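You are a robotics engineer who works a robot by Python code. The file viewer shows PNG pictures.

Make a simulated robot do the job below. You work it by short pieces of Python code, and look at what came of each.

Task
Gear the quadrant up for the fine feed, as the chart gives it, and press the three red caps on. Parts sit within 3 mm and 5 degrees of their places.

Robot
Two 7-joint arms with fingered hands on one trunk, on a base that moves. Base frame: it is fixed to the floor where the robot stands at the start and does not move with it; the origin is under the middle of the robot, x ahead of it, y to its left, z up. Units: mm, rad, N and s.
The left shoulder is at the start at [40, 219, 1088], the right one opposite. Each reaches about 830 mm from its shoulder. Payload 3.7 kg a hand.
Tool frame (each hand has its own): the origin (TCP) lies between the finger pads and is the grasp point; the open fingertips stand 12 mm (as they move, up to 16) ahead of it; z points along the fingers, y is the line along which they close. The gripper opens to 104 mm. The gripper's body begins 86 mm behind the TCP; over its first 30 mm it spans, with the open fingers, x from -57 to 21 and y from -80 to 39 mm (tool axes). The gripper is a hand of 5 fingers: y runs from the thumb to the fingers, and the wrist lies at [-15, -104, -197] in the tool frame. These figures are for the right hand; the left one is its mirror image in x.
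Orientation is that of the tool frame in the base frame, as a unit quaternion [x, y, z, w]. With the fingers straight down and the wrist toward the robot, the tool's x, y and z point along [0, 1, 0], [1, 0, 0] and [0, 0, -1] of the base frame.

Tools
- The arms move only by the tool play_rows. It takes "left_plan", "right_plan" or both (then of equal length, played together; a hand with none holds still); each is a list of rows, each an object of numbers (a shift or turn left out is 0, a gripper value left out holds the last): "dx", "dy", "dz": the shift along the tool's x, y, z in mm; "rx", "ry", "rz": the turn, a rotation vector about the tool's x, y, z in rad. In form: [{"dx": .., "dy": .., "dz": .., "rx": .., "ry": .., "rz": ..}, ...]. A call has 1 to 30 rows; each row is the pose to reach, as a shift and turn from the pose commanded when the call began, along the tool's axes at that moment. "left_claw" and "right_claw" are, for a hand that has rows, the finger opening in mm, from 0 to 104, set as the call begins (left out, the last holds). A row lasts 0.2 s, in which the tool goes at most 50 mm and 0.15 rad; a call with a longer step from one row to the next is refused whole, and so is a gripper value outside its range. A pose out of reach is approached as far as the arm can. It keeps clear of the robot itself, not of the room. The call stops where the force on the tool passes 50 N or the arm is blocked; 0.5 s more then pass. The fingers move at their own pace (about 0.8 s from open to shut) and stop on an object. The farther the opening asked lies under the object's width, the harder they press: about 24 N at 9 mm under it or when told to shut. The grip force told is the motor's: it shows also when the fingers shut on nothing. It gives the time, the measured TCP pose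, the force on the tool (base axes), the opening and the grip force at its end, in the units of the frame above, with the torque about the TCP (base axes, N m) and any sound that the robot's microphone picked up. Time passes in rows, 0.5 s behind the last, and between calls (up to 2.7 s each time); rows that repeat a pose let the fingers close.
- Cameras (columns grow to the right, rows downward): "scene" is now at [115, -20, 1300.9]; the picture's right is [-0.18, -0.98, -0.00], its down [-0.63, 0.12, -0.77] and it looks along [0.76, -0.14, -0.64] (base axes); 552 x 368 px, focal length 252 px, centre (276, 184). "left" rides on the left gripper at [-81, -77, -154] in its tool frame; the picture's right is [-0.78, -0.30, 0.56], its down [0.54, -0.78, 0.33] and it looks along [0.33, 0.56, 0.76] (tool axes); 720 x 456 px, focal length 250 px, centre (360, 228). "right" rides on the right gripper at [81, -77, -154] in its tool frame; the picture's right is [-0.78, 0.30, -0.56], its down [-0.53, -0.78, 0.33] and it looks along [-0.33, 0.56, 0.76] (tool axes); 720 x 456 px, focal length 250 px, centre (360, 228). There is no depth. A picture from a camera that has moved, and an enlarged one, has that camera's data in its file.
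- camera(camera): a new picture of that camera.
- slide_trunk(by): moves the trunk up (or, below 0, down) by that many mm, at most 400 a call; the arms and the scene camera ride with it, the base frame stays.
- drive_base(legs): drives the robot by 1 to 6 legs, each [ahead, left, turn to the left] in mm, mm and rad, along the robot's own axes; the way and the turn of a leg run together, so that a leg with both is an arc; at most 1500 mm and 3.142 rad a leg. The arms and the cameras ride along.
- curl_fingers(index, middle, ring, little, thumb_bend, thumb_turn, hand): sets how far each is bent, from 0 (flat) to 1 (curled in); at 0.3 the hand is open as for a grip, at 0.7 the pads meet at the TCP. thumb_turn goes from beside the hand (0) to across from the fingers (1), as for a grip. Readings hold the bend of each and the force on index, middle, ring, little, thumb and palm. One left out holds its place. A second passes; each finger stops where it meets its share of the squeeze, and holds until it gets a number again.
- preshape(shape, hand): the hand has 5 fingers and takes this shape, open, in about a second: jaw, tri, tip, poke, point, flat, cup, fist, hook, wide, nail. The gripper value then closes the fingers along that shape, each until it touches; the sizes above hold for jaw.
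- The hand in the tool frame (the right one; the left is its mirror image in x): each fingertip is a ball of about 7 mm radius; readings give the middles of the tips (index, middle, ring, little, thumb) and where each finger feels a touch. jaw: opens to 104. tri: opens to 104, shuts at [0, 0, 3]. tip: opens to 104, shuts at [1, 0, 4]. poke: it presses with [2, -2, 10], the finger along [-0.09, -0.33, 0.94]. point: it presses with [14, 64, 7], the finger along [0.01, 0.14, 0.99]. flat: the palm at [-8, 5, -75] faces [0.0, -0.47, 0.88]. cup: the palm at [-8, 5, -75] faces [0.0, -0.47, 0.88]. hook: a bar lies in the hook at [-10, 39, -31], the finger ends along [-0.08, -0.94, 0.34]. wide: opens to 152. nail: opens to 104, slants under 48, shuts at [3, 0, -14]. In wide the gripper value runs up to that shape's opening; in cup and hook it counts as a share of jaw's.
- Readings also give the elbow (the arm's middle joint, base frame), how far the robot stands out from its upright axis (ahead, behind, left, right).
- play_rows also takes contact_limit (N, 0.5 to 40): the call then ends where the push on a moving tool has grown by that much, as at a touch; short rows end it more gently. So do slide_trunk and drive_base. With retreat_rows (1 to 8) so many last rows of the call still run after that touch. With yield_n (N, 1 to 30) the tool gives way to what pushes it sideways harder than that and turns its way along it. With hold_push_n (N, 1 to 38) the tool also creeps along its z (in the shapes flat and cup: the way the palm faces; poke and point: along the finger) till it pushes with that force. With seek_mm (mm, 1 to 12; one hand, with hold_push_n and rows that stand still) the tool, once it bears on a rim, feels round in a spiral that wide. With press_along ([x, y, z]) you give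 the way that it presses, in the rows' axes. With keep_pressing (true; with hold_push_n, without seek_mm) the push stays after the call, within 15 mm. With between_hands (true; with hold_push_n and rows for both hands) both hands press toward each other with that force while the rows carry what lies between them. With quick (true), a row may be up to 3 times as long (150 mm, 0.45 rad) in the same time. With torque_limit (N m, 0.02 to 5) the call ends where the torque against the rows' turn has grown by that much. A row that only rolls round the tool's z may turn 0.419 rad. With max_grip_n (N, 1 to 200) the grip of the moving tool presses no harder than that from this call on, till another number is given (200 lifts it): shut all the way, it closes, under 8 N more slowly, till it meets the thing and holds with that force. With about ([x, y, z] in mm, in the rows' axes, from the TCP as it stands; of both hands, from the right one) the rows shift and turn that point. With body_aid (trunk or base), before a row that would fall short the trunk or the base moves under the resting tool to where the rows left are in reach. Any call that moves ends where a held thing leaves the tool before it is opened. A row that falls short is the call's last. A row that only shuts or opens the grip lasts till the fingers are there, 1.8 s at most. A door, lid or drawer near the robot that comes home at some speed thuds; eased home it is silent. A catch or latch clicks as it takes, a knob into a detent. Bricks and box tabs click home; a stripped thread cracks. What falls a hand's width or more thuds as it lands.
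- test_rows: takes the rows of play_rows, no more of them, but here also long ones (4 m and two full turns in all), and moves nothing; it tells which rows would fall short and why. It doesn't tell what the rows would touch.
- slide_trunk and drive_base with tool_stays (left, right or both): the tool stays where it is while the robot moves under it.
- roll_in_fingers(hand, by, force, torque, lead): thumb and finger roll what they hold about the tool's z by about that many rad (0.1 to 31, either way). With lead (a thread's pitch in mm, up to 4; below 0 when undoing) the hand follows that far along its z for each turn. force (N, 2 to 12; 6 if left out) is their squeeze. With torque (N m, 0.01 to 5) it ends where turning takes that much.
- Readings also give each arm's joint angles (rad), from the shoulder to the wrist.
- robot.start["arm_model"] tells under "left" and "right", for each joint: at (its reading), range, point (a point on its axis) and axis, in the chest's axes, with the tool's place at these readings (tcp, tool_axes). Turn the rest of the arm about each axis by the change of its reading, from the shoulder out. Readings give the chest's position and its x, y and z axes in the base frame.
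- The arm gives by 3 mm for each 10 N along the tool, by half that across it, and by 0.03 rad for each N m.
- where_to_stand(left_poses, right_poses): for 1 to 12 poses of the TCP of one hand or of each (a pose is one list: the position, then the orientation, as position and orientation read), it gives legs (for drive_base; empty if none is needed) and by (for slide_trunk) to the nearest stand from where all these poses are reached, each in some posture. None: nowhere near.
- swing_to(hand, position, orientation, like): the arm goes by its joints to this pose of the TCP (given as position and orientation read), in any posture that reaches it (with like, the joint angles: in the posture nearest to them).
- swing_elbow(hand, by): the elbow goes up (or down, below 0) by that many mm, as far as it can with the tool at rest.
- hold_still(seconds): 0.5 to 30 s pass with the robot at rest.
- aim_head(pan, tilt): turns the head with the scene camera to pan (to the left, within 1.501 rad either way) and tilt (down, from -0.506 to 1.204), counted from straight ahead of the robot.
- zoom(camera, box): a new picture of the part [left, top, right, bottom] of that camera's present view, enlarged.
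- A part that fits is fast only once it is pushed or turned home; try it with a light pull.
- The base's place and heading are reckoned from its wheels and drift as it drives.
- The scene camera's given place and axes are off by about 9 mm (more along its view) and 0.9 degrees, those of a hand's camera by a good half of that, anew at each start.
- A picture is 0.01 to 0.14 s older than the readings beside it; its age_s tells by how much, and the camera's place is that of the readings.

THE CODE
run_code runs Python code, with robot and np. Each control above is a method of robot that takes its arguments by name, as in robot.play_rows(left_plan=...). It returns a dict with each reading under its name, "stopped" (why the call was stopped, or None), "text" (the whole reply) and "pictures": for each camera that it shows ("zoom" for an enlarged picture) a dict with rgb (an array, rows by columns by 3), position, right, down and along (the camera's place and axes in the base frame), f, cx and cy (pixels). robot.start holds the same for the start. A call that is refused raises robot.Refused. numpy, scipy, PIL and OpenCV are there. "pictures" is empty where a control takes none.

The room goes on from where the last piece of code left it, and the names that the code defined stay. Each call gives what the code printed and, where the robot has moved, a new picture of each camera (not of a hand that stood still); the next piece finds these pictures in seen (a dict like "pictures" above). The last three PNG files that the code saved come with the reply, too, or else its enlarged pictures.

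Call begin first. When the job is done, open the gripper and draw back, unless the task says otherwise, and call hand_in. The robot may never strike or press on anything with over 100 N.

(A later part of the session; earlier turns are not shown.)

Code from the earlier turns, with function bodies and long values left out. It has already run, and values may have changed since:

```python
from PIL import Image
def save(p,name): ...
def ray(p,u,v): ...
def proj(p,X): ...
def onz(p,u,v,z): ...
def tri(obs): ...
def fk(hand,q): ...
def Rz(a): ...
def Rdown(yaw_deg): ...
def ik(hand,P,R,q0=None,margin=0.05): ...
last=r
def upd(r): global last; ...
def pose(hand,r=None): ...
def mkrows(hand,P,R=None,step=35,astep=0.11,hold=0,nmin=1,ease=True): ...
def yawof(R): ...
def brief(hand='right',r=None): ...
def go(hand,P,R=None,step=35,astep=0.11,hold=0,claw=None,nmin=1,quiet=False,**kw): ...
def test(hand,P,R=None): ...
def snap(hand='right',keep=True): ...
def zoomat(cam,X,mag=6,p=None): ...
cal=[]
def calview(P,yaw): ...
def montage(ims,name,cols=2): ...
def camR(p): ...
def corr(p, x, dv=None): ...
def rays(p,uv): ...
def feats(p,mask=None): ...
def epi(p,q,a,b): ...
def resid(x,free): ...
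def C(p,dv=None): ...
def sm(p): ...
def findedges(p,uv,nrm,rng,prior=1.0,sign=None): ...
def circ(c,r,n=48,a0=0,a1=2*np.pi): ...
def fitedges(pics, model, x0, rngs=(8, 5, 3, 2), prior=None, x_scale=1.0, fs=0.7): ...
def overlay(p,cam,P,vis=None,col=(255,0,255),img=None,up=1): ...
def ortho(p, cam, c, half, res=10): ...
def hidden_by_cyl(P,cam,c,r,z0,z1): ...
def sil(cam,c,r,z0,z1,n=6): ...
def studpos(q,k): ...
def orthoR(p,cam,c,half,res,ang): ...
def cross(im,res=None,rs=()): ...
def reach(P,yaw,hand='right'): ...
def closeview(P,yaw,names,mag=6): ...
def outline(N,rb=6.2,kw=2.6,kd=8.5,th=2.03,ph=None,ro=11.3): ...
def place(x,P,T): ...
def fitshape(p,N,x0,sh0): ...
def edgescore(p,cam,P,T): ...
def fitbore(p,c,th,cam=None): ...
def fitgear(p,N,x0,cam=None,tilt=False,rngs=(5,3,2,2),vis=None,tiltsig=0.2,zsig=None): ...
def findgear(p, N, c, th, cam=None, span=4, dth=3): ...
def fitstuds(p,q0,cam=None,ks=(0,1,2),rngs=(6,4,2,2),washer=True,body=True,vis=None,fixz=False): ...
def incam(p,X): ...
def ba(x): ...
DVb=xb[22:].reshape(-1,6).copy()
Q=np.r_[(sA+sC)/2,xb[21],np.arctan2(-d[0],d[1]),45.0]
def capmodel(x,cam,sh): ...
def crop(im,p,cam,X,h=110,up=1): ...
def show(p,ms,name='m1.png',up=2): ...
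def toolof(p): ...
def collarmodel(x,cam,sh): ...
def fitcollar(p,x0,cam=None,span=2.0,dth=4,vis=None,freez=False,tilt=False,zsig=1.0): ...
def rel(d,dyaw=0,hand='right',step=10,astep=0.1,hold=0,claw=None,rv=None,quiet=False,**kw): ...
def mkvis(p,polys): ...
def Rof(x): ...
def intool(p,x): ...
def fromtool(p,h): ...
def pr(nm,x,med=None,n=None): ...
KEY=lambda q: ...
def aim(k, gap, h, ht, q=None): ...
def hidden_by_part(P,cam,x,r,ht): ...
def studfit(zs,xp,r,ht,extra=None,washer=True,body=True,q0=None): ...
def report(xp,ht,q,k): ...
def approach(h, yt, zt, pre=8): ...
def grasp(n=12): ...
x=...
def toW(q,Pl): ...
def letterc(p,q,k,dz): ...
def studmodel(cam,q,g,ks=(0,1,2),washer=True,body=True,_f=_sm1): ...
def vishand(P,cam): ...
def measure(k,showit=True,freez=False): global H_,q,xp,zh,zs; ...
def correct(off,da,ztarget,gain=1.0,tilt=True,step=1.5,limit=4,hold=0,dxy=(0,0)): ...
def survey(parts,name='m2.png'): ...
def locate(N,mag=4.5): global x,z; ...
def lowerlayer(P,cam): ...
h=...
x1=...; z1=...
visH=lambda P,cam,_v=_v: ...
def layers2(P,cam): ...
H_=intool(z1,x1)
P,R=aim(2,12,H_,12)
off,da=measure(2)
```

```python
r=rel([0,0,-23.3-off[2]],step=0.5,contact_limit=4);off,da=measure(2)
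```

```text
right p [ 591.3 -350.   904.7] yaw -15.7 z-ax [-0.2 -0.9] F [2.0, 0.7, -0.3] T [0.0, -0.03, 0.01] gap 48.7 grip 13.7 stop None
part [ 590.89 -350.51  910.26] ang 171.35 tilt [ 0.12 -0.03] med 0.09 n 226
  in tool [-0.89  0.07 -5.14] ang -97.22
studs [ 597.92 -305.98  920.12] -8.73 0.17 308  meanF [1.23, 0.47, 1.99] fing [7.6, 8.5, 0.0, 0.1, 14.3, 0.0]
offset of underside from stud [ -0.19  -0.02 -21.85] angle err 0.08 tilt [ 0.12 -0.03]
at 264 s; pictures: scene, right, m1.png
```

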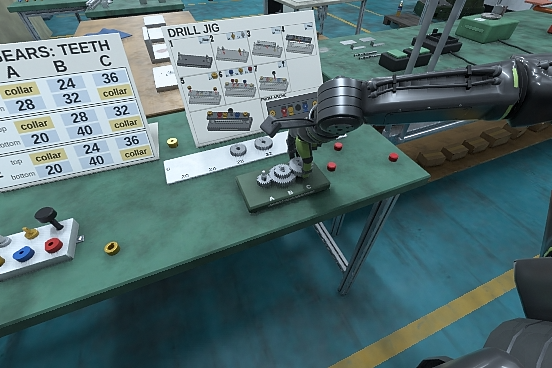

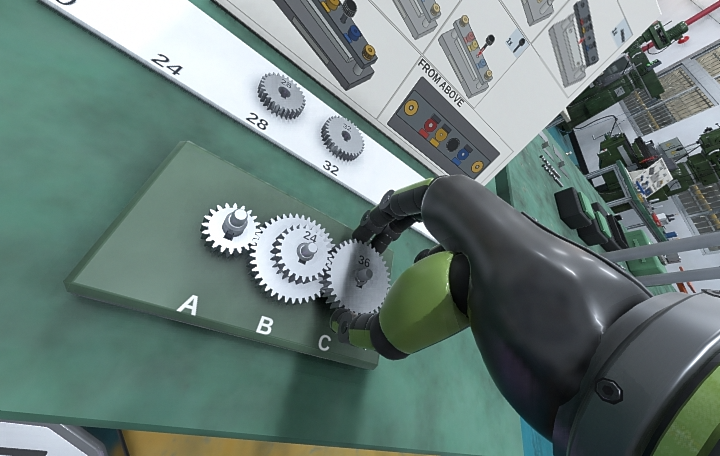

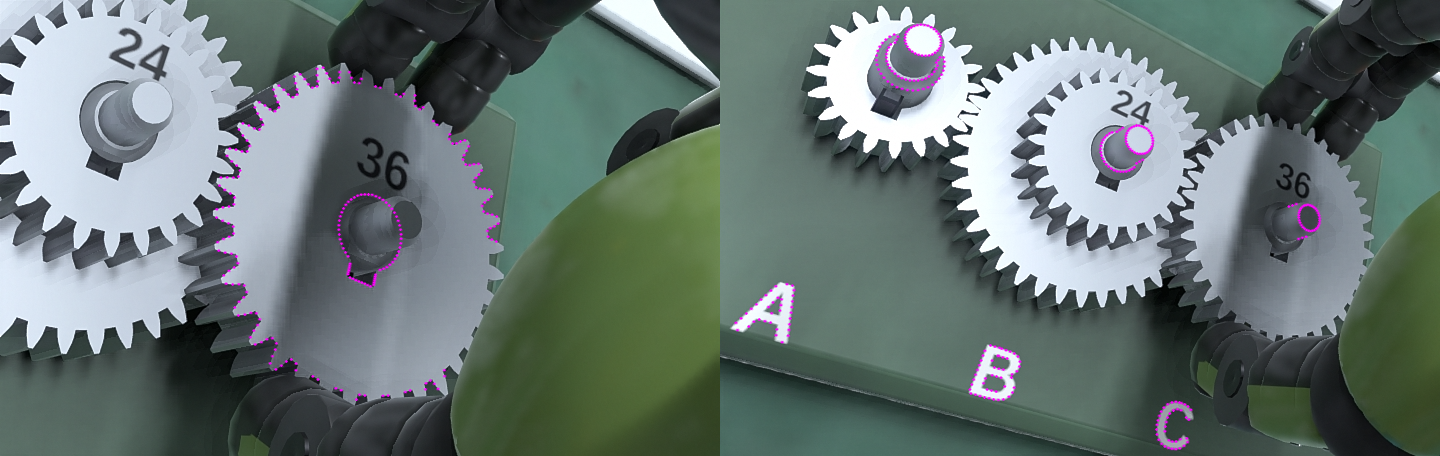

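```python
r=rel([0.2,0,0.5],quiet=True)
r=upd(robot.play_rows(right_plan=[{}]*3,right_claw=69));brief()
r=rel([0,0,35],step=8,contact_limit=5)
r=rel([0,0,30],step=20)
test('left',[480,370,1150],Rdown(-10))
go('left',[480,370,1150],Rdown(-10))
go('right',[610,-150,985],Rdown(25),claw=40)
go('right',[615,0,975],Rdown(60))
go('right',[618,72,940],Rdown(60),step=20,hold=2)
upd(robot.hold_still(seconds=0.5))
z=zoomat('right',[618,72,869.4],5);Image.fromarray(z['rgb']).save('m1.png')
```

```text
right p [ 591.1 -348.9  903.6] yaw -15.7 z-ax [-0.4 -0.8] F [0.6, -0.1, 0.0] T [0.0, -0.01, 0.01] gap 69.1 grip 0.2 stop None
right p [ 590.6 -347.6  938.8] yaw -15.8 z-ax [-0.2 -0.9] F [0.3, 0.5, -0.3] T [-0.02, -0.02, 0.0] gap 69.1 grip 0.0 stop None
right p [ 589.7 -349.5  968. ] yaw -15.7 z-ax [-0.4 -0.8] F [-0.7, 1.3, 1.2] T [0.01, 0.0, -0.02] gap 69.1 grip 0.1 stop None
every row is in reach
left fingertips at the last pose, as now bent (base frame): [[534.0, 354.0, 1148.0], [538.0, 370.0, 1147.0], [542.0, 387.0, 1151.0], [542.0, 402.0, 1170.0], [420.0, 380.0, 1149.0]]
left p [ 476.6  370.7 1149.5] yaw -10.0 z-ax [ 0.1 -0.2] F [1.0, 0.8, 0.3] T [0.0, 0.02, 0.01] gap 103.5 grip 0.1 stop None
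right p [ 613.6 -150.   987.1] yaw 24.7 z-ax [0.2 0.1] F [-1.0, 0.8, 0.2] T [0.02, -0.02, -0.04] gap 40.5 grip 0.0 stop None
right p [612.7   1.2 973.3] yaw 59.8 z-ax [-0.1 -0.3] F [-0.1, 0.5, 0.3] T [-0.01, 0.02, -0.01] gap 40.5 grip 0.1 stop None
right p [618.6  72.  941.7] yaw 60.2 z-ax [0.  0.1] F [0.6, 0.6, 0.2] T [0.0, -0.02, 0.01] gap 40.5 grip 0.0 stop None
at 277 s; pictures: scene, right, left, m1.png
```

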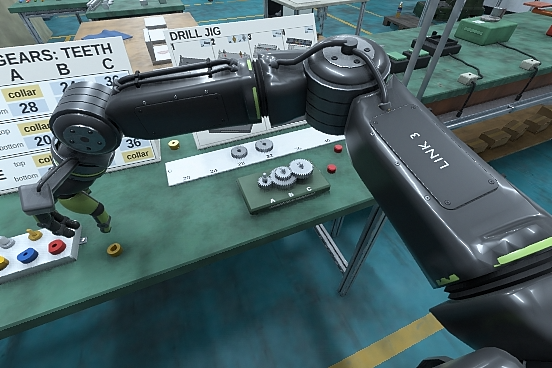

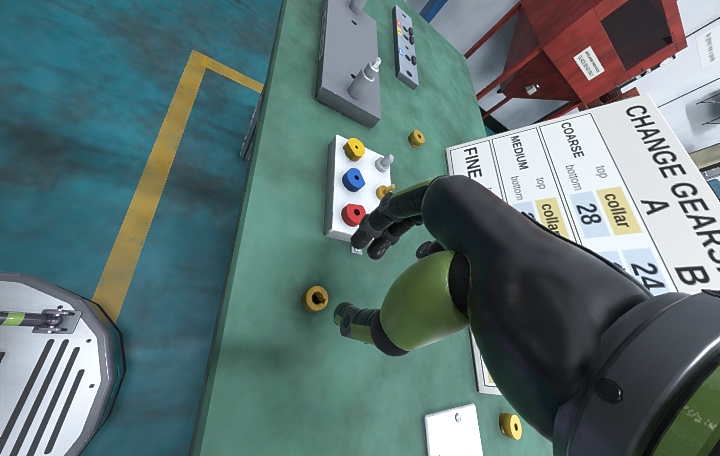

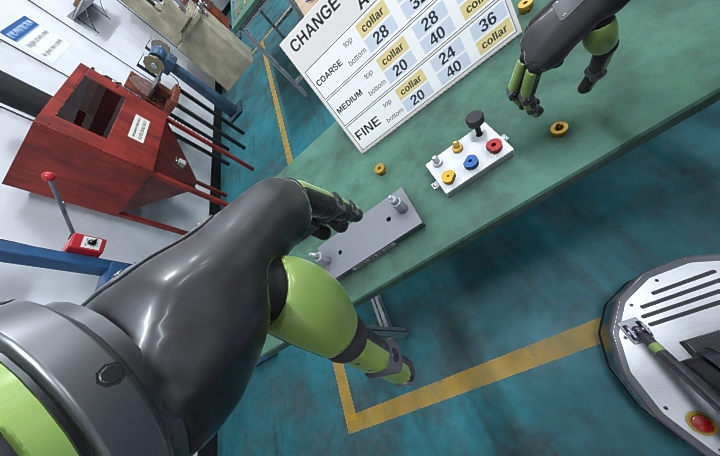

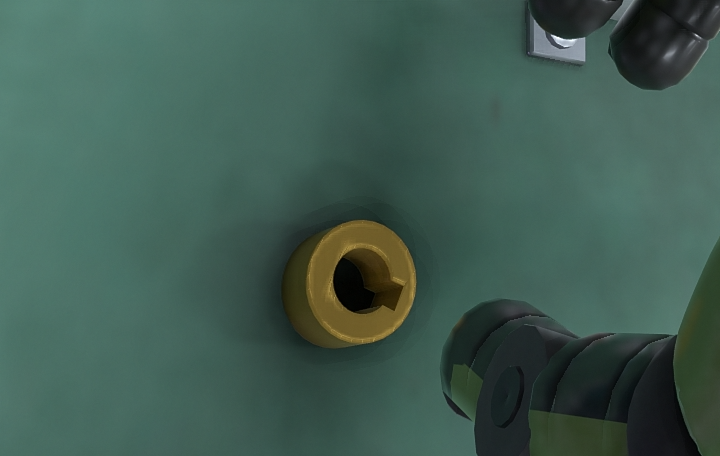

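```python
cam=C(z);c=onz(cam,360,279,869.4);k_=onz(cam,398,295,869.4);th=np.arctan2(*(k_-c)[1::-1]);print(c,np.degrees(th))
x,med,n,m=fitcollar(z,np.r_[c,th],span=1.5,dth=8);pr('col2',x,med,n);show(z,[m],up=1)
kn,e=tri([(seen['left'],475,118),(C(cal[5]['full'],DVb[5]),310,48)]);print('knob',kn,e,' in tool at grasp',Rdown(60).T@(kn-[x[0],x[1],864]))
print('block corner',onz(C(snap(keep=False)),324,234,882))
```

```text
[620.238  63.937 869.4  ] -25.276006551287278
col2 [620.86  63.58 869.4 ] ang 332.28 tilt [] med 0.29 n 198
knob [702.081 133.658 925.234] [5.6, 5.6]  in tool at grasp [-35.301 101.297 -61.234]
block corner [627.253 124.647 882.   ]
at 277 s; pictures: m1.png
```

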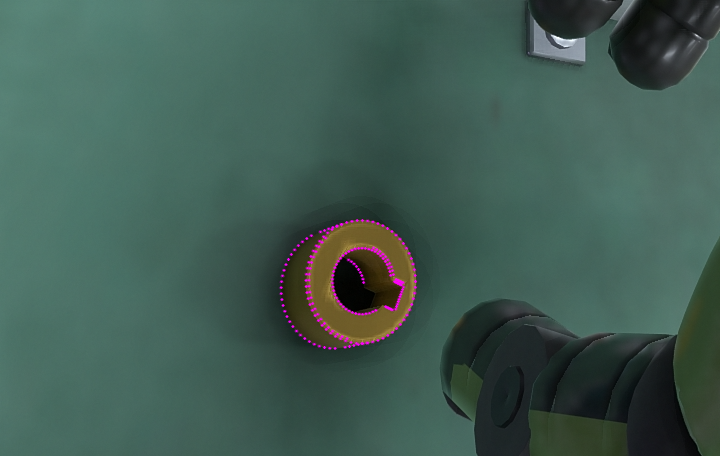

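```python
COL=[11.45,0.4,12.7]
def locatecol(x0,mag=6,span=2.4,dth=3):
    global z,x
    upd(robot.hold_still(seconds=0.5))
    z=zoomat('right',x0[:3],mag)
    x,med,n,m=fitcollar(z,np.r_[x0[:2],869.5,x0[3]],span=span,dth=dth,vis=vishand);pr('collar',x,med,n);h=intool(z,x)[0];print('in tool',h,last['right_finger forces'])
    show(z,[m],up=1);return h
h=intool(z,x)[0]
r=rel(pose('right')[1]@(h-[0,-1,28]),step=12,contact_limit=5,hold=1)
h=locatecol(x)
r=approach(h,-1,-5.3)
h=locatecol(x)
```

```text
right p [622.2  66.8 895. ] yaw 60.2 z-ax [0. 0.] F [-0.8, 0.0, 0.2] T [-0.03, 0.03, 0.01] gap 40.5 grip 0.1 stop None
collar [621.02  65.58 869.5 ] ang 332.20 tilt [] med 0.54 n 209
in tool [ 0.512 -2.423 25.549] [0.0, 0.0, 0.0, 0.1, 0.1, 0.1]
right p [622.1  63.  864.1] yaw 60.2 z-ax [0. 0.] F [-1.0, 0.2, -0.2] T [-0.01, -0.01, 0.01] gap 40.5 grip 0.1 stop None
collar [619.96  63.13 869.49] ang 332.15 tilt [] med 0.59 n 189
in tool [ 1.248 -0.65  -6.619] [0.0, 0.0, 0.0, 0.0, 0.0, 0.1]
at 284 s; pictures: scene, right, m1.png
```

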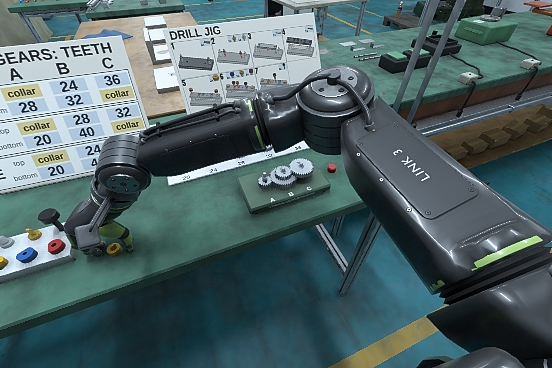

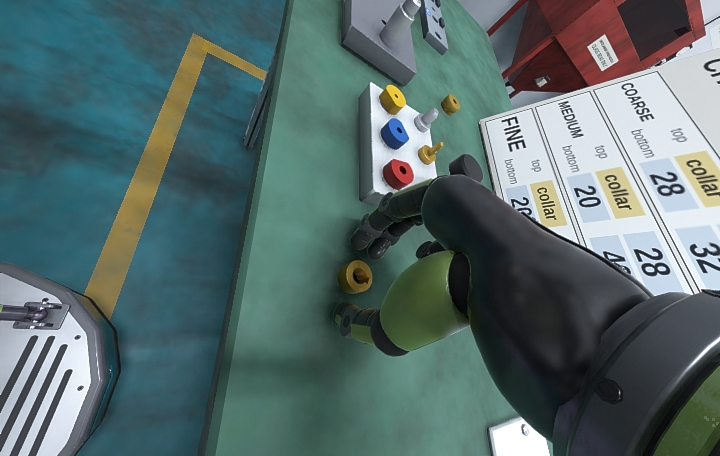

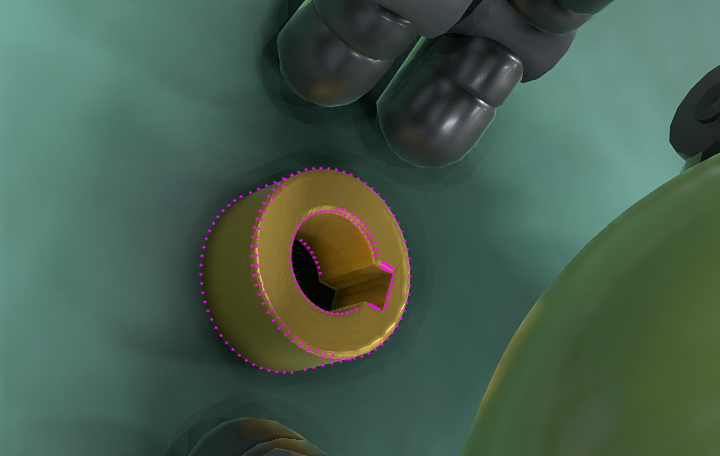

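```python
grasp(10)
r=rel([0,0,45],step=7,hold=1);print(r['right_finger forces'])
go('right',[650,-90,910],Rdown(-30),step=20,astep=0.09)
go('right',[650,-90,874],Rdown(-30),step=9,hold=1,contact_limit=5)
r=rel([0,0,-14],step=0.6,contact_limit=2.5);print(r['right_finger forces'],r.get('right_touch'))
```

```text
right p [622.2  63.  864.2] yaw 60.2 z-ax [0.  0.1] F [0.3, 1.1, -0.2] T [-0.01, -0.02, -0.04] gap 17.0 grip 10.2 stop None
[4.0, 4.6, 0.0, 0.0, 8.4, 0.1] [[8.8, 12.8, 4.0], [-8.5, 13.4, 2.7], [-25.2, -6.9, -63.0], [-36.2, -7.1, -68.2], [0.6, -17.1, 1.9]] [[5.8, 8.7, 4.1], [-6.5, 10.2, 3.5], None, None, [-0.7, -11.2, 3.4]]
right p [620.8  64.8 908.8] yaw 60.2 z-ax [0. 0.] F [-0.1, 0.5, -0.3] T [0.02, -0.03, -0.03] gap 17.0 grip 9.9 stop None
[4.0, 4.7, 0.1, 0.1, 8.2, 0.0]
right p [651.3 -90.9 909.4] yaw -30.0 z-ax [0.2 0.1] F [0.0, -0.1, -1.8] T [-0.01, -0.02, 0.01] gap 15.3 grip 9.8 stop None
right p [648.8 -90.2 876.8] yaw -29.8 z-ax [0.1 0.2] F [0.1, 0.9, 0.1] T [0.0, -0.01, 0.03] gap 15.3 grip 10.1 stop None
right p [649.  -90.4 862.2] yaw -29.7 z-ax [0.2 0.1] F [0.1, -0.6, 0.1] T [0.01, 0.01, -0.01] gap 16.3 grip 9.6 stop stopped in row 24 (right hand): the force on the tool changed by as much as was asked; the commanded pose now lies on the row's line, as far along as the tool got
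[4.4, 5.9, 0.1, 0.0, 9.0, 0.1] [[5.6, 9.3, 3.9], [-5.9, 10.2, 4.3], None, None, [-0.4, -11.5, 2.8]]
at 300 s; pictures: scene, right
```

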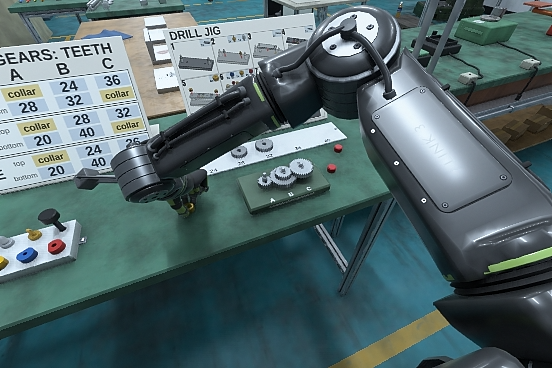

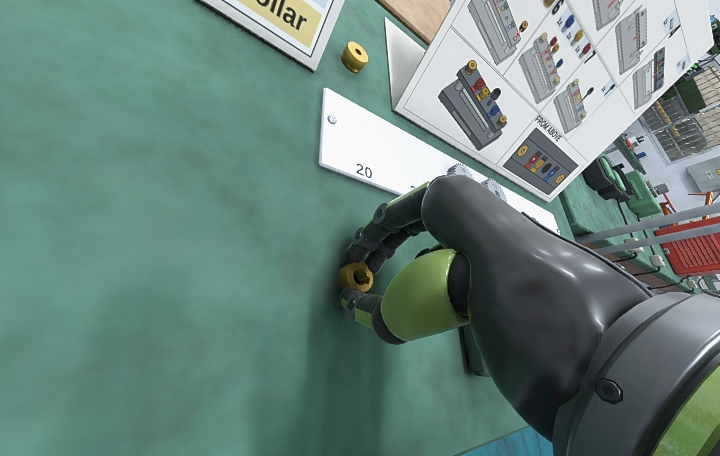

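```python
r=upd(robot.play_rows(right_plan=[{}]*3,right_claw=42));brief()
r=rel([0,0,45],step=8,hold=1)
go('right',[648,-90,905],Rdown(52),step=20,astep=0.1,hold=1)
upd(robot.hold_still(seconds=0.5))
z=zoomat('right',[648,-90,869.5],6)
x,med,n,m=fitcollar(z,[648,-89.5,869.5,np.radians(242)],span=4,dth=8,vis=vishand);pr('collar',x,med,n)
x,med,n,m=fitcollar(z,x,span=.3,dth=2,vis=vishand,freez=True,zsig=3);pr('collar',x,med,n);h=intool(z,x)[0];print(h);show(z,[m])
```

```text
right p [648.6 -90.1 861.8] yaw -29.7 z-ax [0.1 0.2] F [0.3, 0.6, -0.4] T [0.01, -0.01, 0.0] gap 42.3 grip 0.1 stop None
right p [647.3 -91.7 907.7] yaw -29.8 z-ax [0.1 0.2] F [0.4, 0.3, 0.8] T [-0.01, 0.02, -0.01] gap 42.3 grip 0.1 stop None
right p [649.4 -88.8 904.7] yaw 51.7 z-ax [-0.3 -0. ] F [0.0, 0.5, -0.6] T [-0.02, -0.02, 0.0] gap 42.3 grip 0.1 stop None
collar [648.44 -89.81 869.5 ] ang 244.04 tilt [] med 0.49 n 215
collar [647.74 -89.82 870.89] ang 243.53 tilt [] med 0.38 n 214
[-0.297 -1.582 34.829]
at 307 s; pictures: scene, right, m1.png
```

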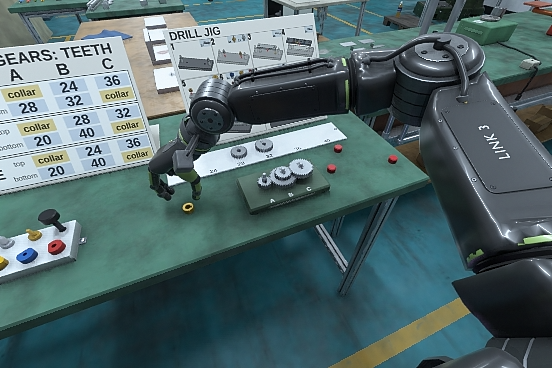

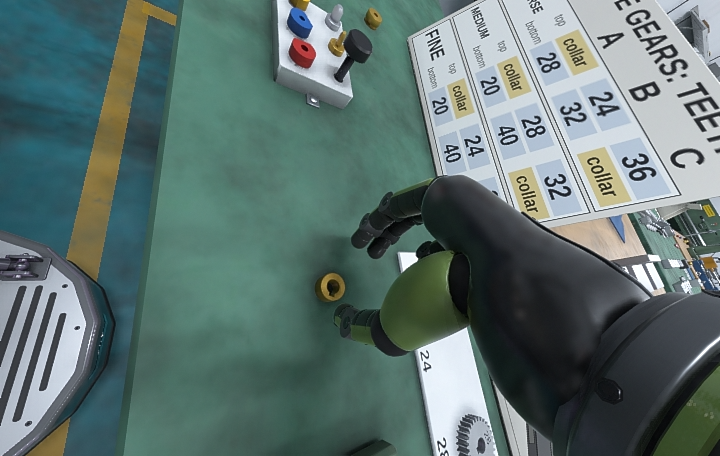

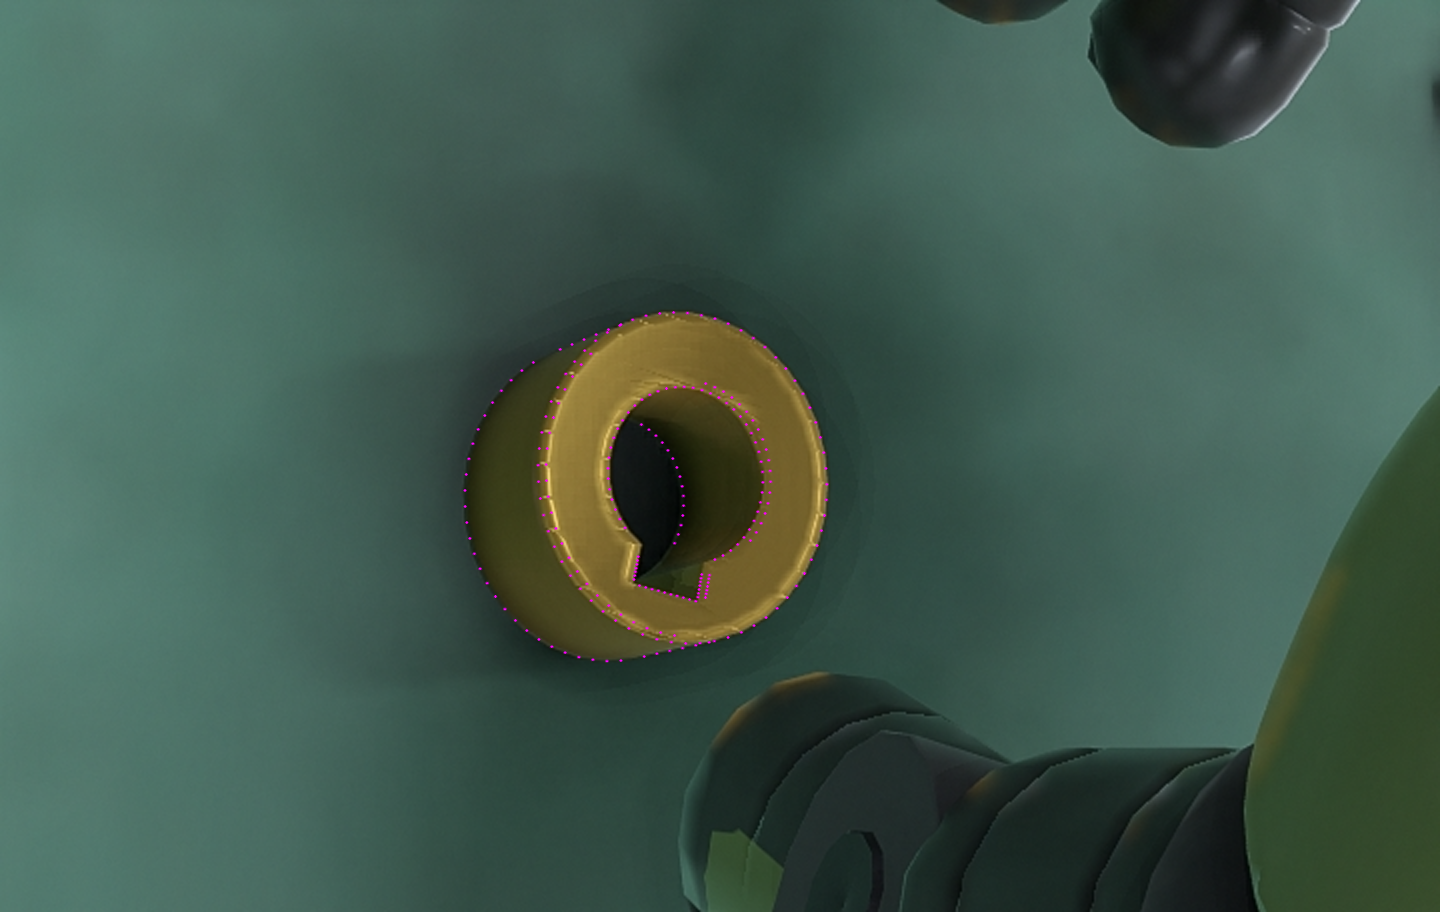

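```python
r=approach(h,-1,-5.2)
upd(robot.hold_still(seconds=0.5))
z=zoomat('right',x[:3],6)
x,med,n,m=fitcollar(z,np.r_[x[:2],869.8,x[3]],span=2.4,vis=vishand,freez=True,zsig=3);pr('collar',x,med,n);h=intool(z,x)[0];print(h)
grasp(10)
z0=zoomat('right',x[:3],6)
r=rel([0,0,25],step=6,hold=2);print(r['right_finger forces'])
upd(robot.hold_still(seconds=1))
z1=zoomat('right',x[:3]+[0,0,25],6)
tp,tR=toolof(z1);c=tp+tR@h
x1,med,n,m=fitcollar(z1,np.r_[c,x[3]],span=3,dth=6,vis=vishand,tilt=True);pr('lifted',x1,med,n);print(intool(z1,x1)[0]);show(z1,[m])
```

```text
right p [648.6 -88.6 865.4] yaw 51.5 z-ax [-0.2 -0.2] F [0.4, -0.2, 0.1] T [-0.01, 0.04, -0.02] gap 42.3 grip 0.0 stop None
collar [648.78 -90.54 870.35] ang 243.78 tilt [] med 0.51 n 215
[-0.382 -2.048 -4.456]
right p [648.5 -88.5 865.4] yaw 51.5 z-ax [-0.2 -0.2] F [-0.3, 0.1, -0.1] T [-0.01, 0.02, -0.01] gap 15.7 grip 9.7 stop None
[4.0, 5.5, 0.1, 0.0, 8.9, 0.0] [[9.9, 11.7, 4.4], [-9.2, 14.1, 4.3], [-25.1, -6.9, -60.9], [-35.3, -8.4, -67.5], [-0.4, -17.6, 3.2]] [[6.1, 8.5, 4.2], [-7.7, 10.0, 4.6], None, None, [0.2, -11.2, 2.5]]
right p [648.9 -90.3 889.1] yaw 51.5 z-ax [-0.2 -0.2] F [0.7, 0.4, 0.4] T [-0.02, 0.01, 0.04] gap 14.4 grip 10.0 stop None
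   meanF [-0.35, -0.39, 0.06]
[4.0, 5.9, 0.1, 0.0, 9.5, 0.0]
lifted [648.34 -90.04 894.62] ang 241.50 tilt [0.36 0.58] med 0.55 n 161
[-0.683 -0.811 -4.462]
at 316 s; pictures: scene, right, m1.png
```

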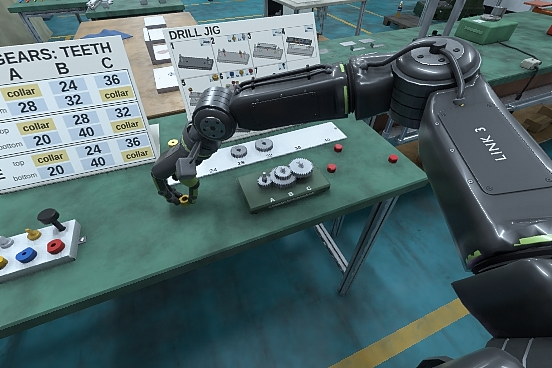

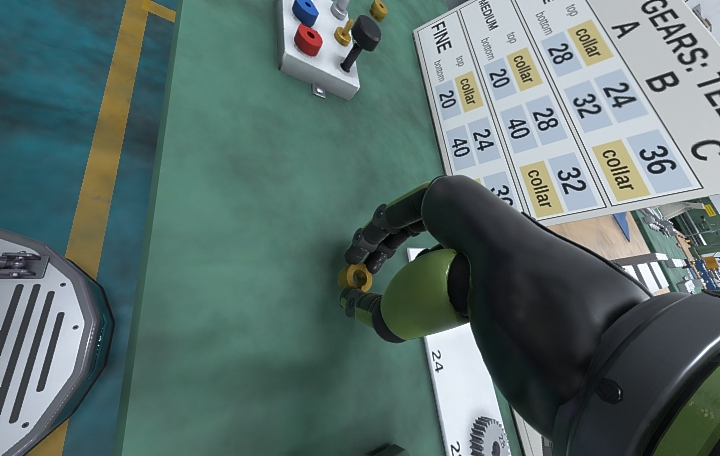

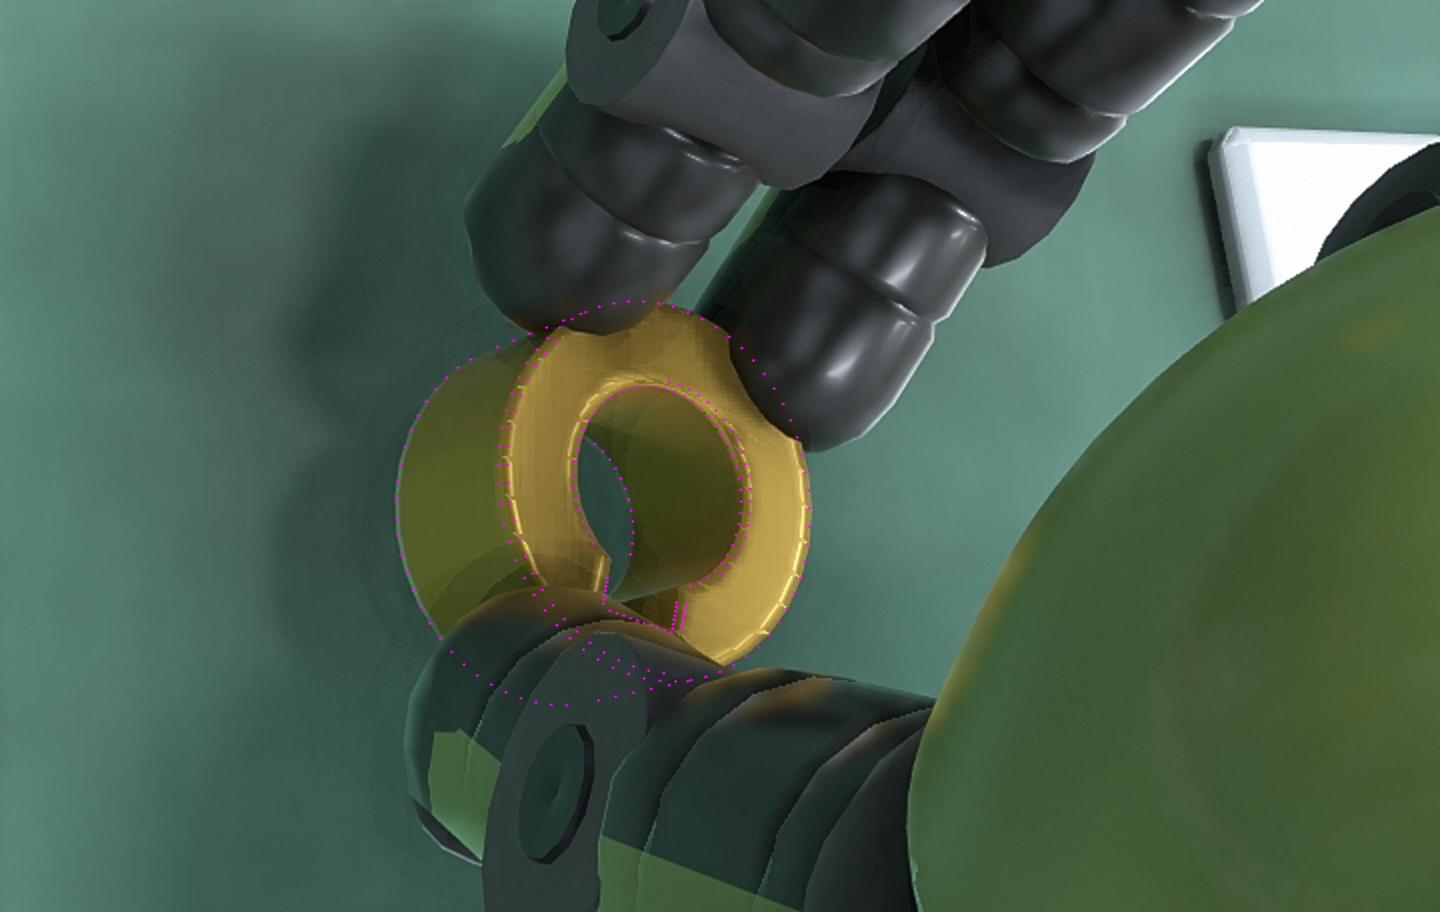

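```python
_v=mkvis(z1,[[(225,100),(240,160),(270,172),(305,172),(338,152),(380,90),(430,0),(270,0)],[(345,155),(360,170),(368,195),(395,226),(420,232),(470,170),(500,100),(400,80)],[(195,380),(210,325),(245,295),(285,290),(315,301),(345,316),(368,330),(470,335),(470,456),(200,456)]])
visH=lambda P,cam,_v=_v:_v(P,cam)&vishand(P,cam)
x1,med,n,m=fitcollar(z1,x1,span=.3,dth=4,vis=visH,tilt=True,freez=True,zsig=1);pr('lifted',x1,med,n);print(intool(z1,x1)[0])
Image.fromarray(crop(show(z1,[m],None,4),z1,m[0],x1[:3],110,4)).save('m2.png')
def layers3(P,cam): return layers2(P,cam)&~hidden_by_cyl(P,cam,studpos(Q,2),29,Q[2]-23,Q[2]-10)
H_=intool(z1,np.r_[x1[:4],0,0]);CUR=dict(N=0,r=11.5,ht=12.6,washer=(),body=(0,),extra=layers3)
P,R=aim(0,12,H_,12.6);print(P,yawof(R))
rel([0,0,75],step=15)
go('right',P+[0,0,25],R,step=20,astep=0.09)
go('right',P,R,step=10,hold=2)
off,da=measure(0)
```

```text
lifted [648.03 -90.06 895.1 ] ang 241.26 tilt [0.37 0.65] med 0.48 n 139
[-0.444 -1.015 -4.939]
[ 606.546 -261.117  939.364] -18.205983147579357
right p [649.6 -89.  965.7] yaw 51.5 z-ax [-0.2 -0.2] F [-0.6, 0.7, 0.2] T [-0.01, -0.01, 0.02] gap 14.4 grip 10.2 stop None
right p [ 605.7 -262.7  963.1] yaw -17.8 z-ax [-0.3  0.4] F [-0.2, 0.1, 0.2] T [-0.01, 0.0, 0.0] gap 13.3 grip 10.1 stop None
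right p [ 608.6 -259.9  940.3] yaw -17.8 z-ax [-0.3  0.4] F [-0.4, -0.2, -0.5] T [0.01, 0.0, 0.0] gap 14.7 grip 10.1 stop None
part [ 606.15 -259.81  945.02] ang 170.65 tilt [ 1.52 -1.04] med 0.46 n 104
  in tool [-0.46 -1.39 -4.94] ang -98.58
studs [ 597.99 -305.14  919.92] -8.63 0.13 167  meanF [-0.06, 0.03, -0.08] fing [5.2, 5.5, 0.1, 0.1, 10.1, 0.0]
offset of underside from stud [ 1.63  1.18 12.51] angle err -0.72 tilt [ 1.52 -1.04]
at 323 s; pictures: scene, right, m2.png, m1.png
```

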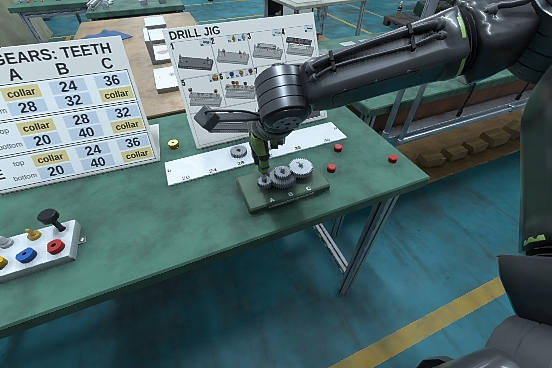

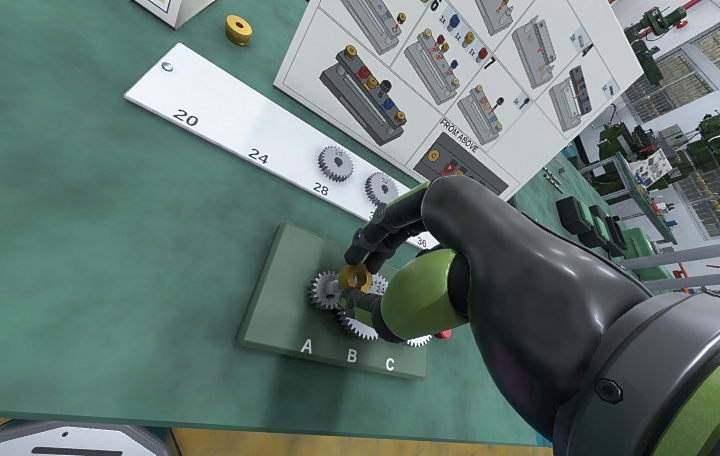

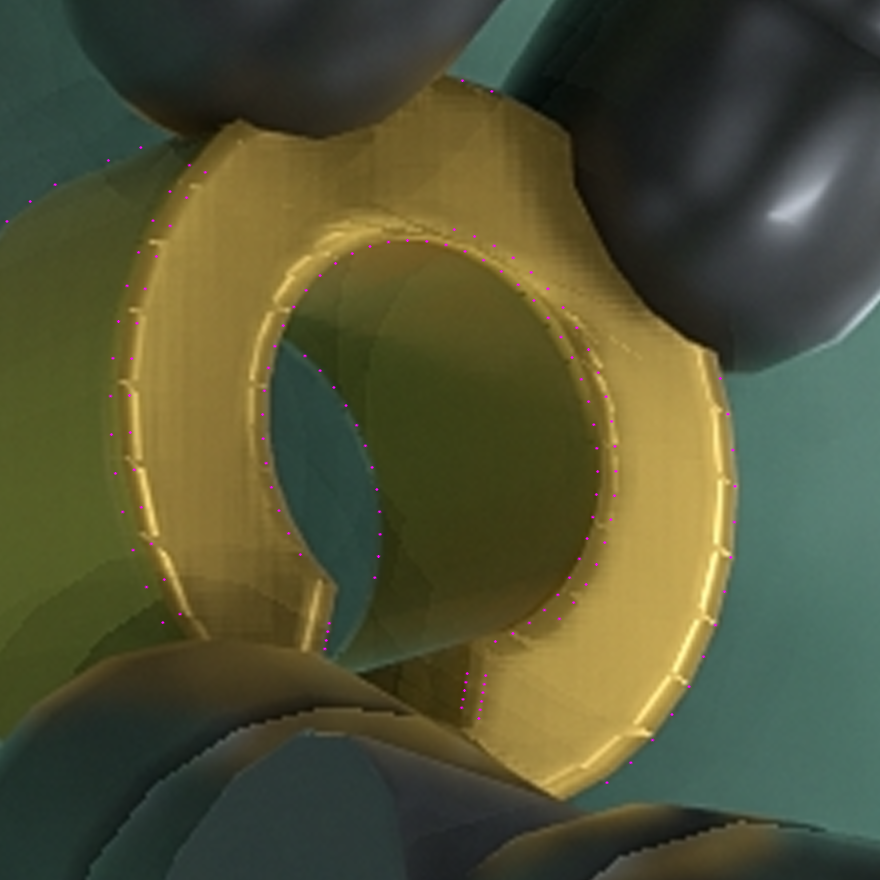

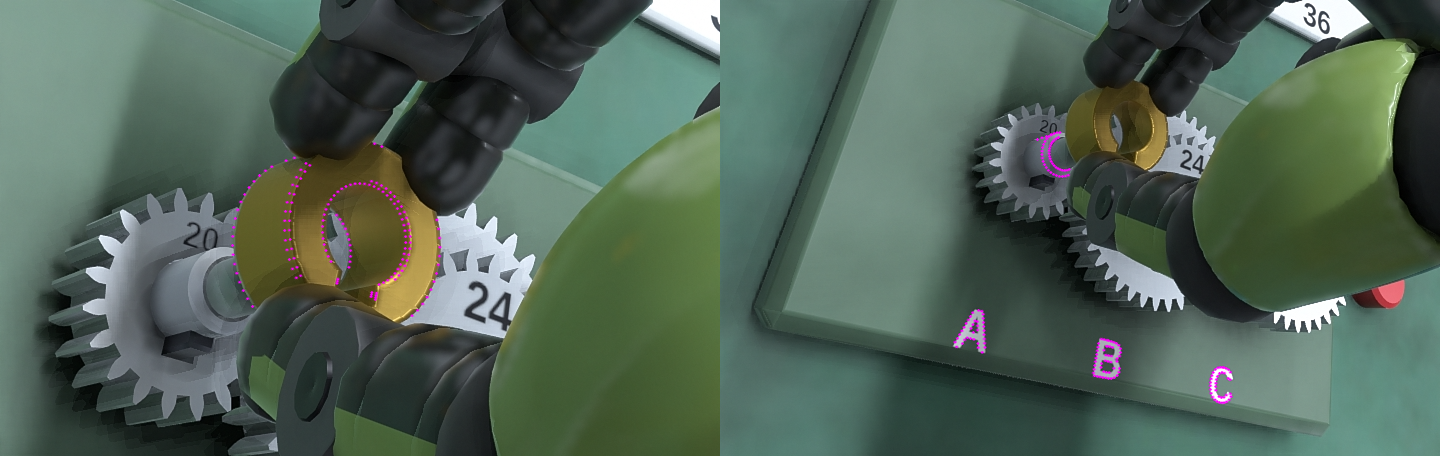

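```python
correct(off,0,3,step=3,tilt=False);off,da=measure(0)
if np.linalg.norm(off[:2])<1.8:
    correct(off,0,-7.0,tilt=False);off,da=measure(0)
    correct(off,0,-8.2,gain=0.7,step=0.5,hold=1,tilt=False);off,da=measure(0)
```

```text
right p [ 605.  -261.   930.5] yaw -18.4 z-ax [-0.3  0.2] F [-0.4, 0.0, -0.3] T [0.01, 0.04, 0.0] gap 14.9 grip 9.8 stop None
part [ 604.66 -260.93  935.94] ang 170.49 tilt [ 1.4  -1.45] med 0.43 n 114
  in tool [-0.49 -1.38 -4.94] ang -98.84
studs [ 597.84 -305.77  920.72] -8.56 0.1 137  meanF [0.2, -0.05, -0.41] fing [5.2, 5.6, 0.1, 0.0, 10.1, 0.0]
offset of underside from stud [0.43 0.66 2.62] angle err -0.95 tilt [ 1.4  -1.45]
right p [ 605.3 -261.5  919.8] yaw -18.2 z-ax [-0.3  0.2] F [-0.2, 0.1, 1.4] T [-0.01, 0.01, 0.03] gap 14.5 grip 9.6 stop None
part [ 604.69 -262.56  925.86] ang 169.78 tilt [ 0.76 -0.32] med 0.52 n 111
  in tool [-0.56 -1.32 -4.94] ang -98.19
studs [ 598.44 -306.03  920.3 ] -8.62 0.1 125  meanF [0.52, 1.09, 0.31] fing [5.4, 5.9, 0.0, 0.0, 9.8, 0.0]
offset of underside from stud [-0.43 -0.86 -7.04] angle err -1.60 tilt [ 0.76 -0.32]
right p [ 606.1 -261.7  918.7] yaw -18.4 z-ax [-0.3  0.2] F [0.6, 0.8, 0.1] T [0.03, 0.03, -0.03] gap 14.5 grip 9.8 stop None
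part [ 605.37 -261.95  925.52] ang 170.02 tilt [ 0.41 -0.36] med 0.47 n 116
  in tool [-0.63 -1.29 -4.94] ang -98.41
studs [ 598.92 -305.55  920.88] -8.6 0.1 125  meanF [0.0, 0.36, 0.07] fing [5.3, 6.1, 0.1, 0.0, 9.9, 0.1]
offset of underside from stud [-0.2  -0.8  -7.95] angle err -1.38 tilt [ 0.41 -0.36]
at 328 s; pictures: scene, right, m1.png
```

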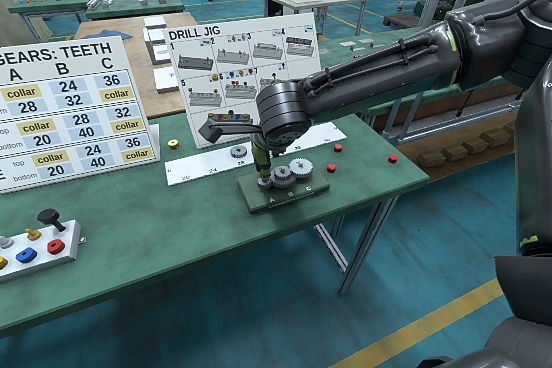

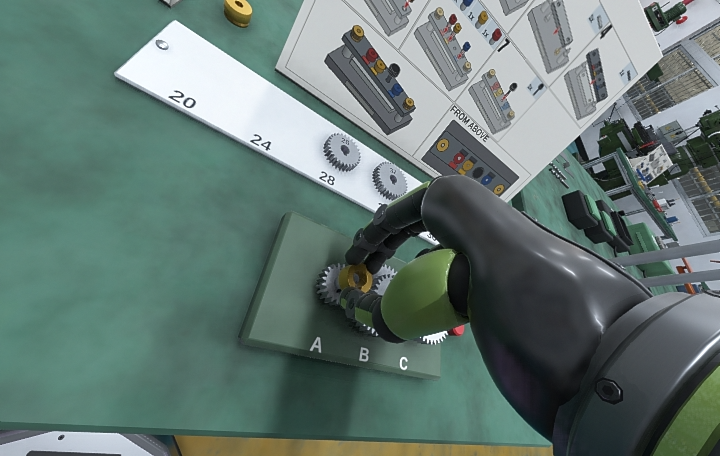

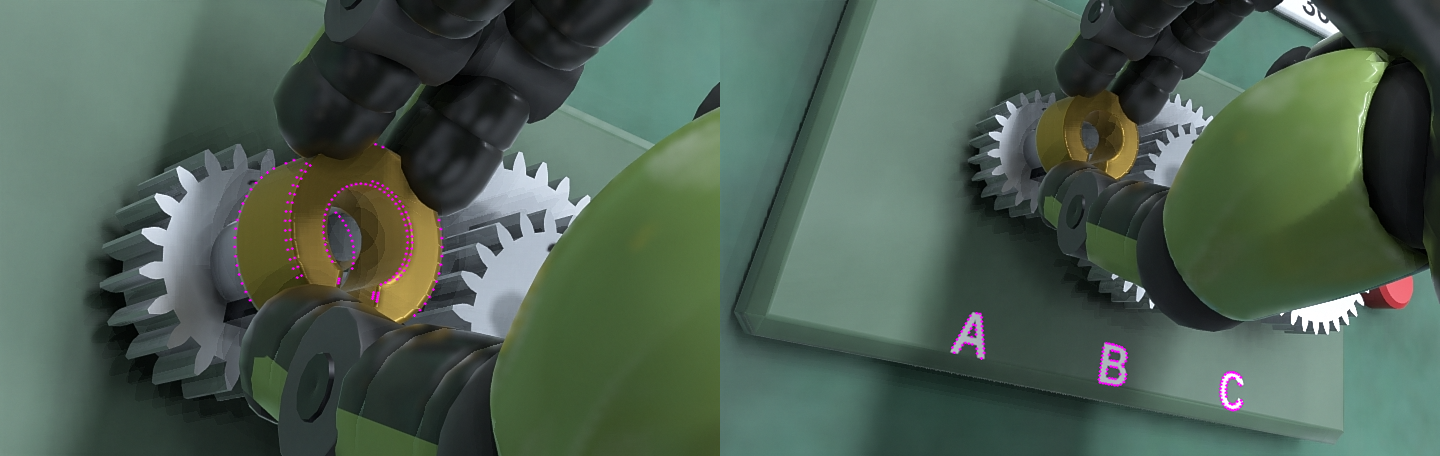

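```python
correct(off,da*0.5,-8.6,gain=0.9,step=0.5,hold=1,tilt=False);off,da=measure(0)
r=correct(off,0,-23.4,gain=0.5,tilt=False,step=0.6,limit=4);off,da=measure(0)
```

```text
right p [ 608.2 -259.5  918.8] yaw -17.5 z-ax [-0.2  0.1] F [-1.1, -0.2, -0.3] T [-0.01, 0.02, 0.01] gap 14.5 grip 9.8 stop None
part [ 605.38 -261.38  923.99] ang 171.23 tilt [0.19 0.29] med 0.46 n 115
  in tool [-0.76 -1.31 -4.94] ang -98.67
studs [ 597.82 -306.51  920.65] -8.64 0.12 125  meanF [-0.24, 0.32, 0.32] fing [5.2, 6.2, 0.0, 0.0, 10.3, 0.0]
offset of underside from stud [ 0.74  0.69 -9.26] angle err -0.13 tilt [0.19 0.29]
right p [ 606.5 -259.5  907.8] yaw -17.4 z-ax [-0.2  0.1] F [-0.3, 3.6, 1.2] T [0.0, 0.0, -0.01] gap 13.2 grip 9.8 stop stopped in row 24 (right hand): the force on the tool changed by as much as was asked; the commanded pose now lies on the row's line, as far along as the tool got
part [ 604.98 -258.92  912.35] ang 168.76 tilt [1.59 0.86] med 0.29 n 104
  in tool [-0.5  -1.78 -4.93] ang -96.17
studs [ 598.69 -304.39  919.97] -8.69 0.14 155  meanF [-0.77, 2.98, 1.0] fing [5.6, 5.8, 0.0, 0.0, 11.2, 0.1]
offset of underside from stud [ -0.7    1.33 -20.21] angle err -2.55 tilt [1.59 0.86]
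at 336 s; pictures: scene, right, m1.png
```

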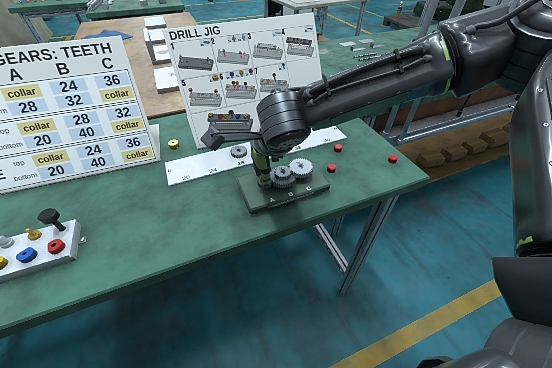

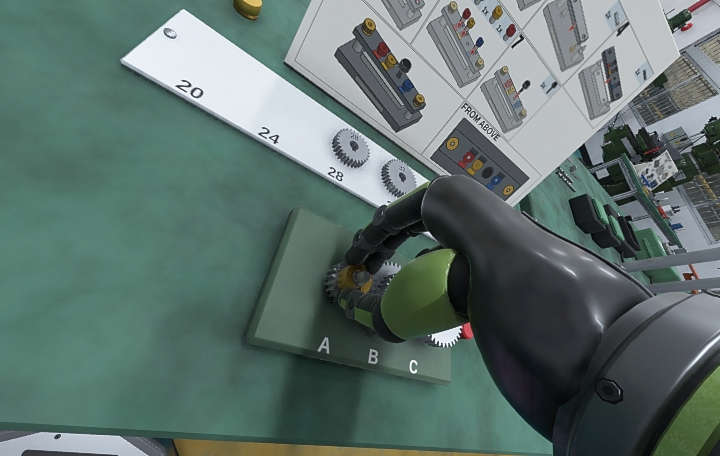

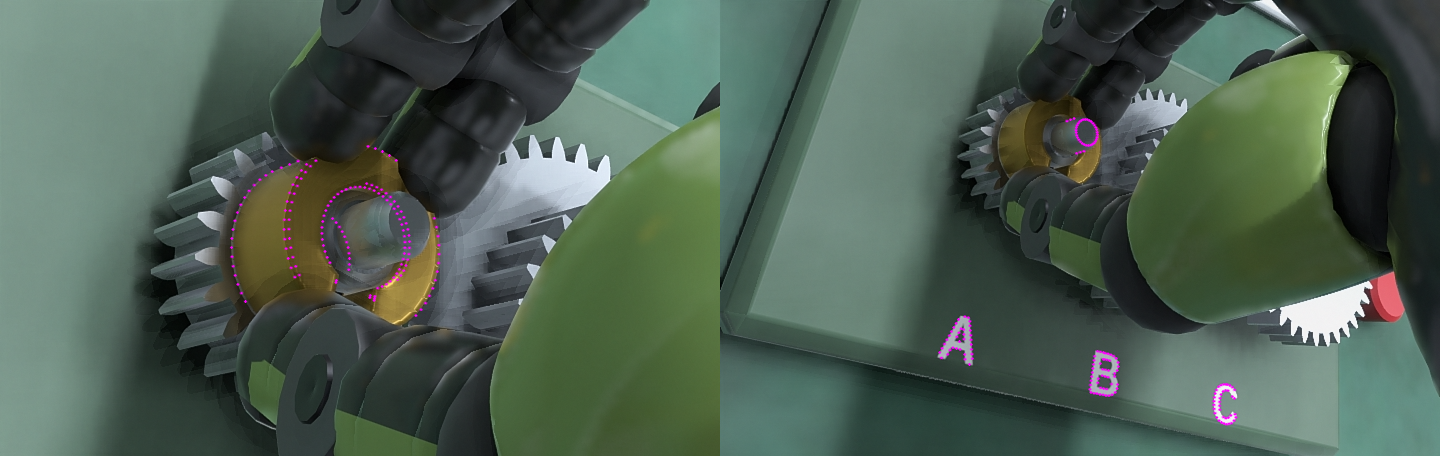

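```python
r=rel([-0.15,0.6,0],hold=3)
r=rel([0,0,-3.2],step=0.3,contact_limit=4,hold=2);off,da=measure(0);print(last.get('right_touch'))
```

```text
right p [ 606.5 -259.3  907.6] yaw -17.5 z-ax [-0.2  0.1] F [0.1, 1.1, 1.6] T [-0.01, 0.03, 0.0] gap 13.5 grip 9.5 stop None
   meanF [-0.34, 1.56, 1.47]
right p [ 606.4 -259.8  907. ] yaw -17.5 z-ax [-0.1  0.1] F [0.6, 1.9, 4.5] T [-0.02, -0.02, 0.02] gap 13.3 grip 10.4 stop None
   meanF [0.14, 1.59, 5.01]
part [ 605.51 -261.18  911.27] ang 165.99 tilt [1.25 0.91] med 0.39 n 110
  in tool [-0.88 -1.34 -4.94] ang -93.40
studs [ 599.07 -306.18  919.96] -8.6 0.11 152  meanF [-0.08, 1.34, 5.06] fing [5.9, 7.0, 0.1, 0.1, 11.2, 0.0]
offset of underside from stud [ -0.49   0.78 -21.28] angle err -5.41 tilt [1.25 0.91]
[[5.5, 8.3, 4.0], [-6.5, 9.1, 3.5], None, None, [0.6, -12.2, 2.9]]
at 340 s; pictures: scene, m1.png
```

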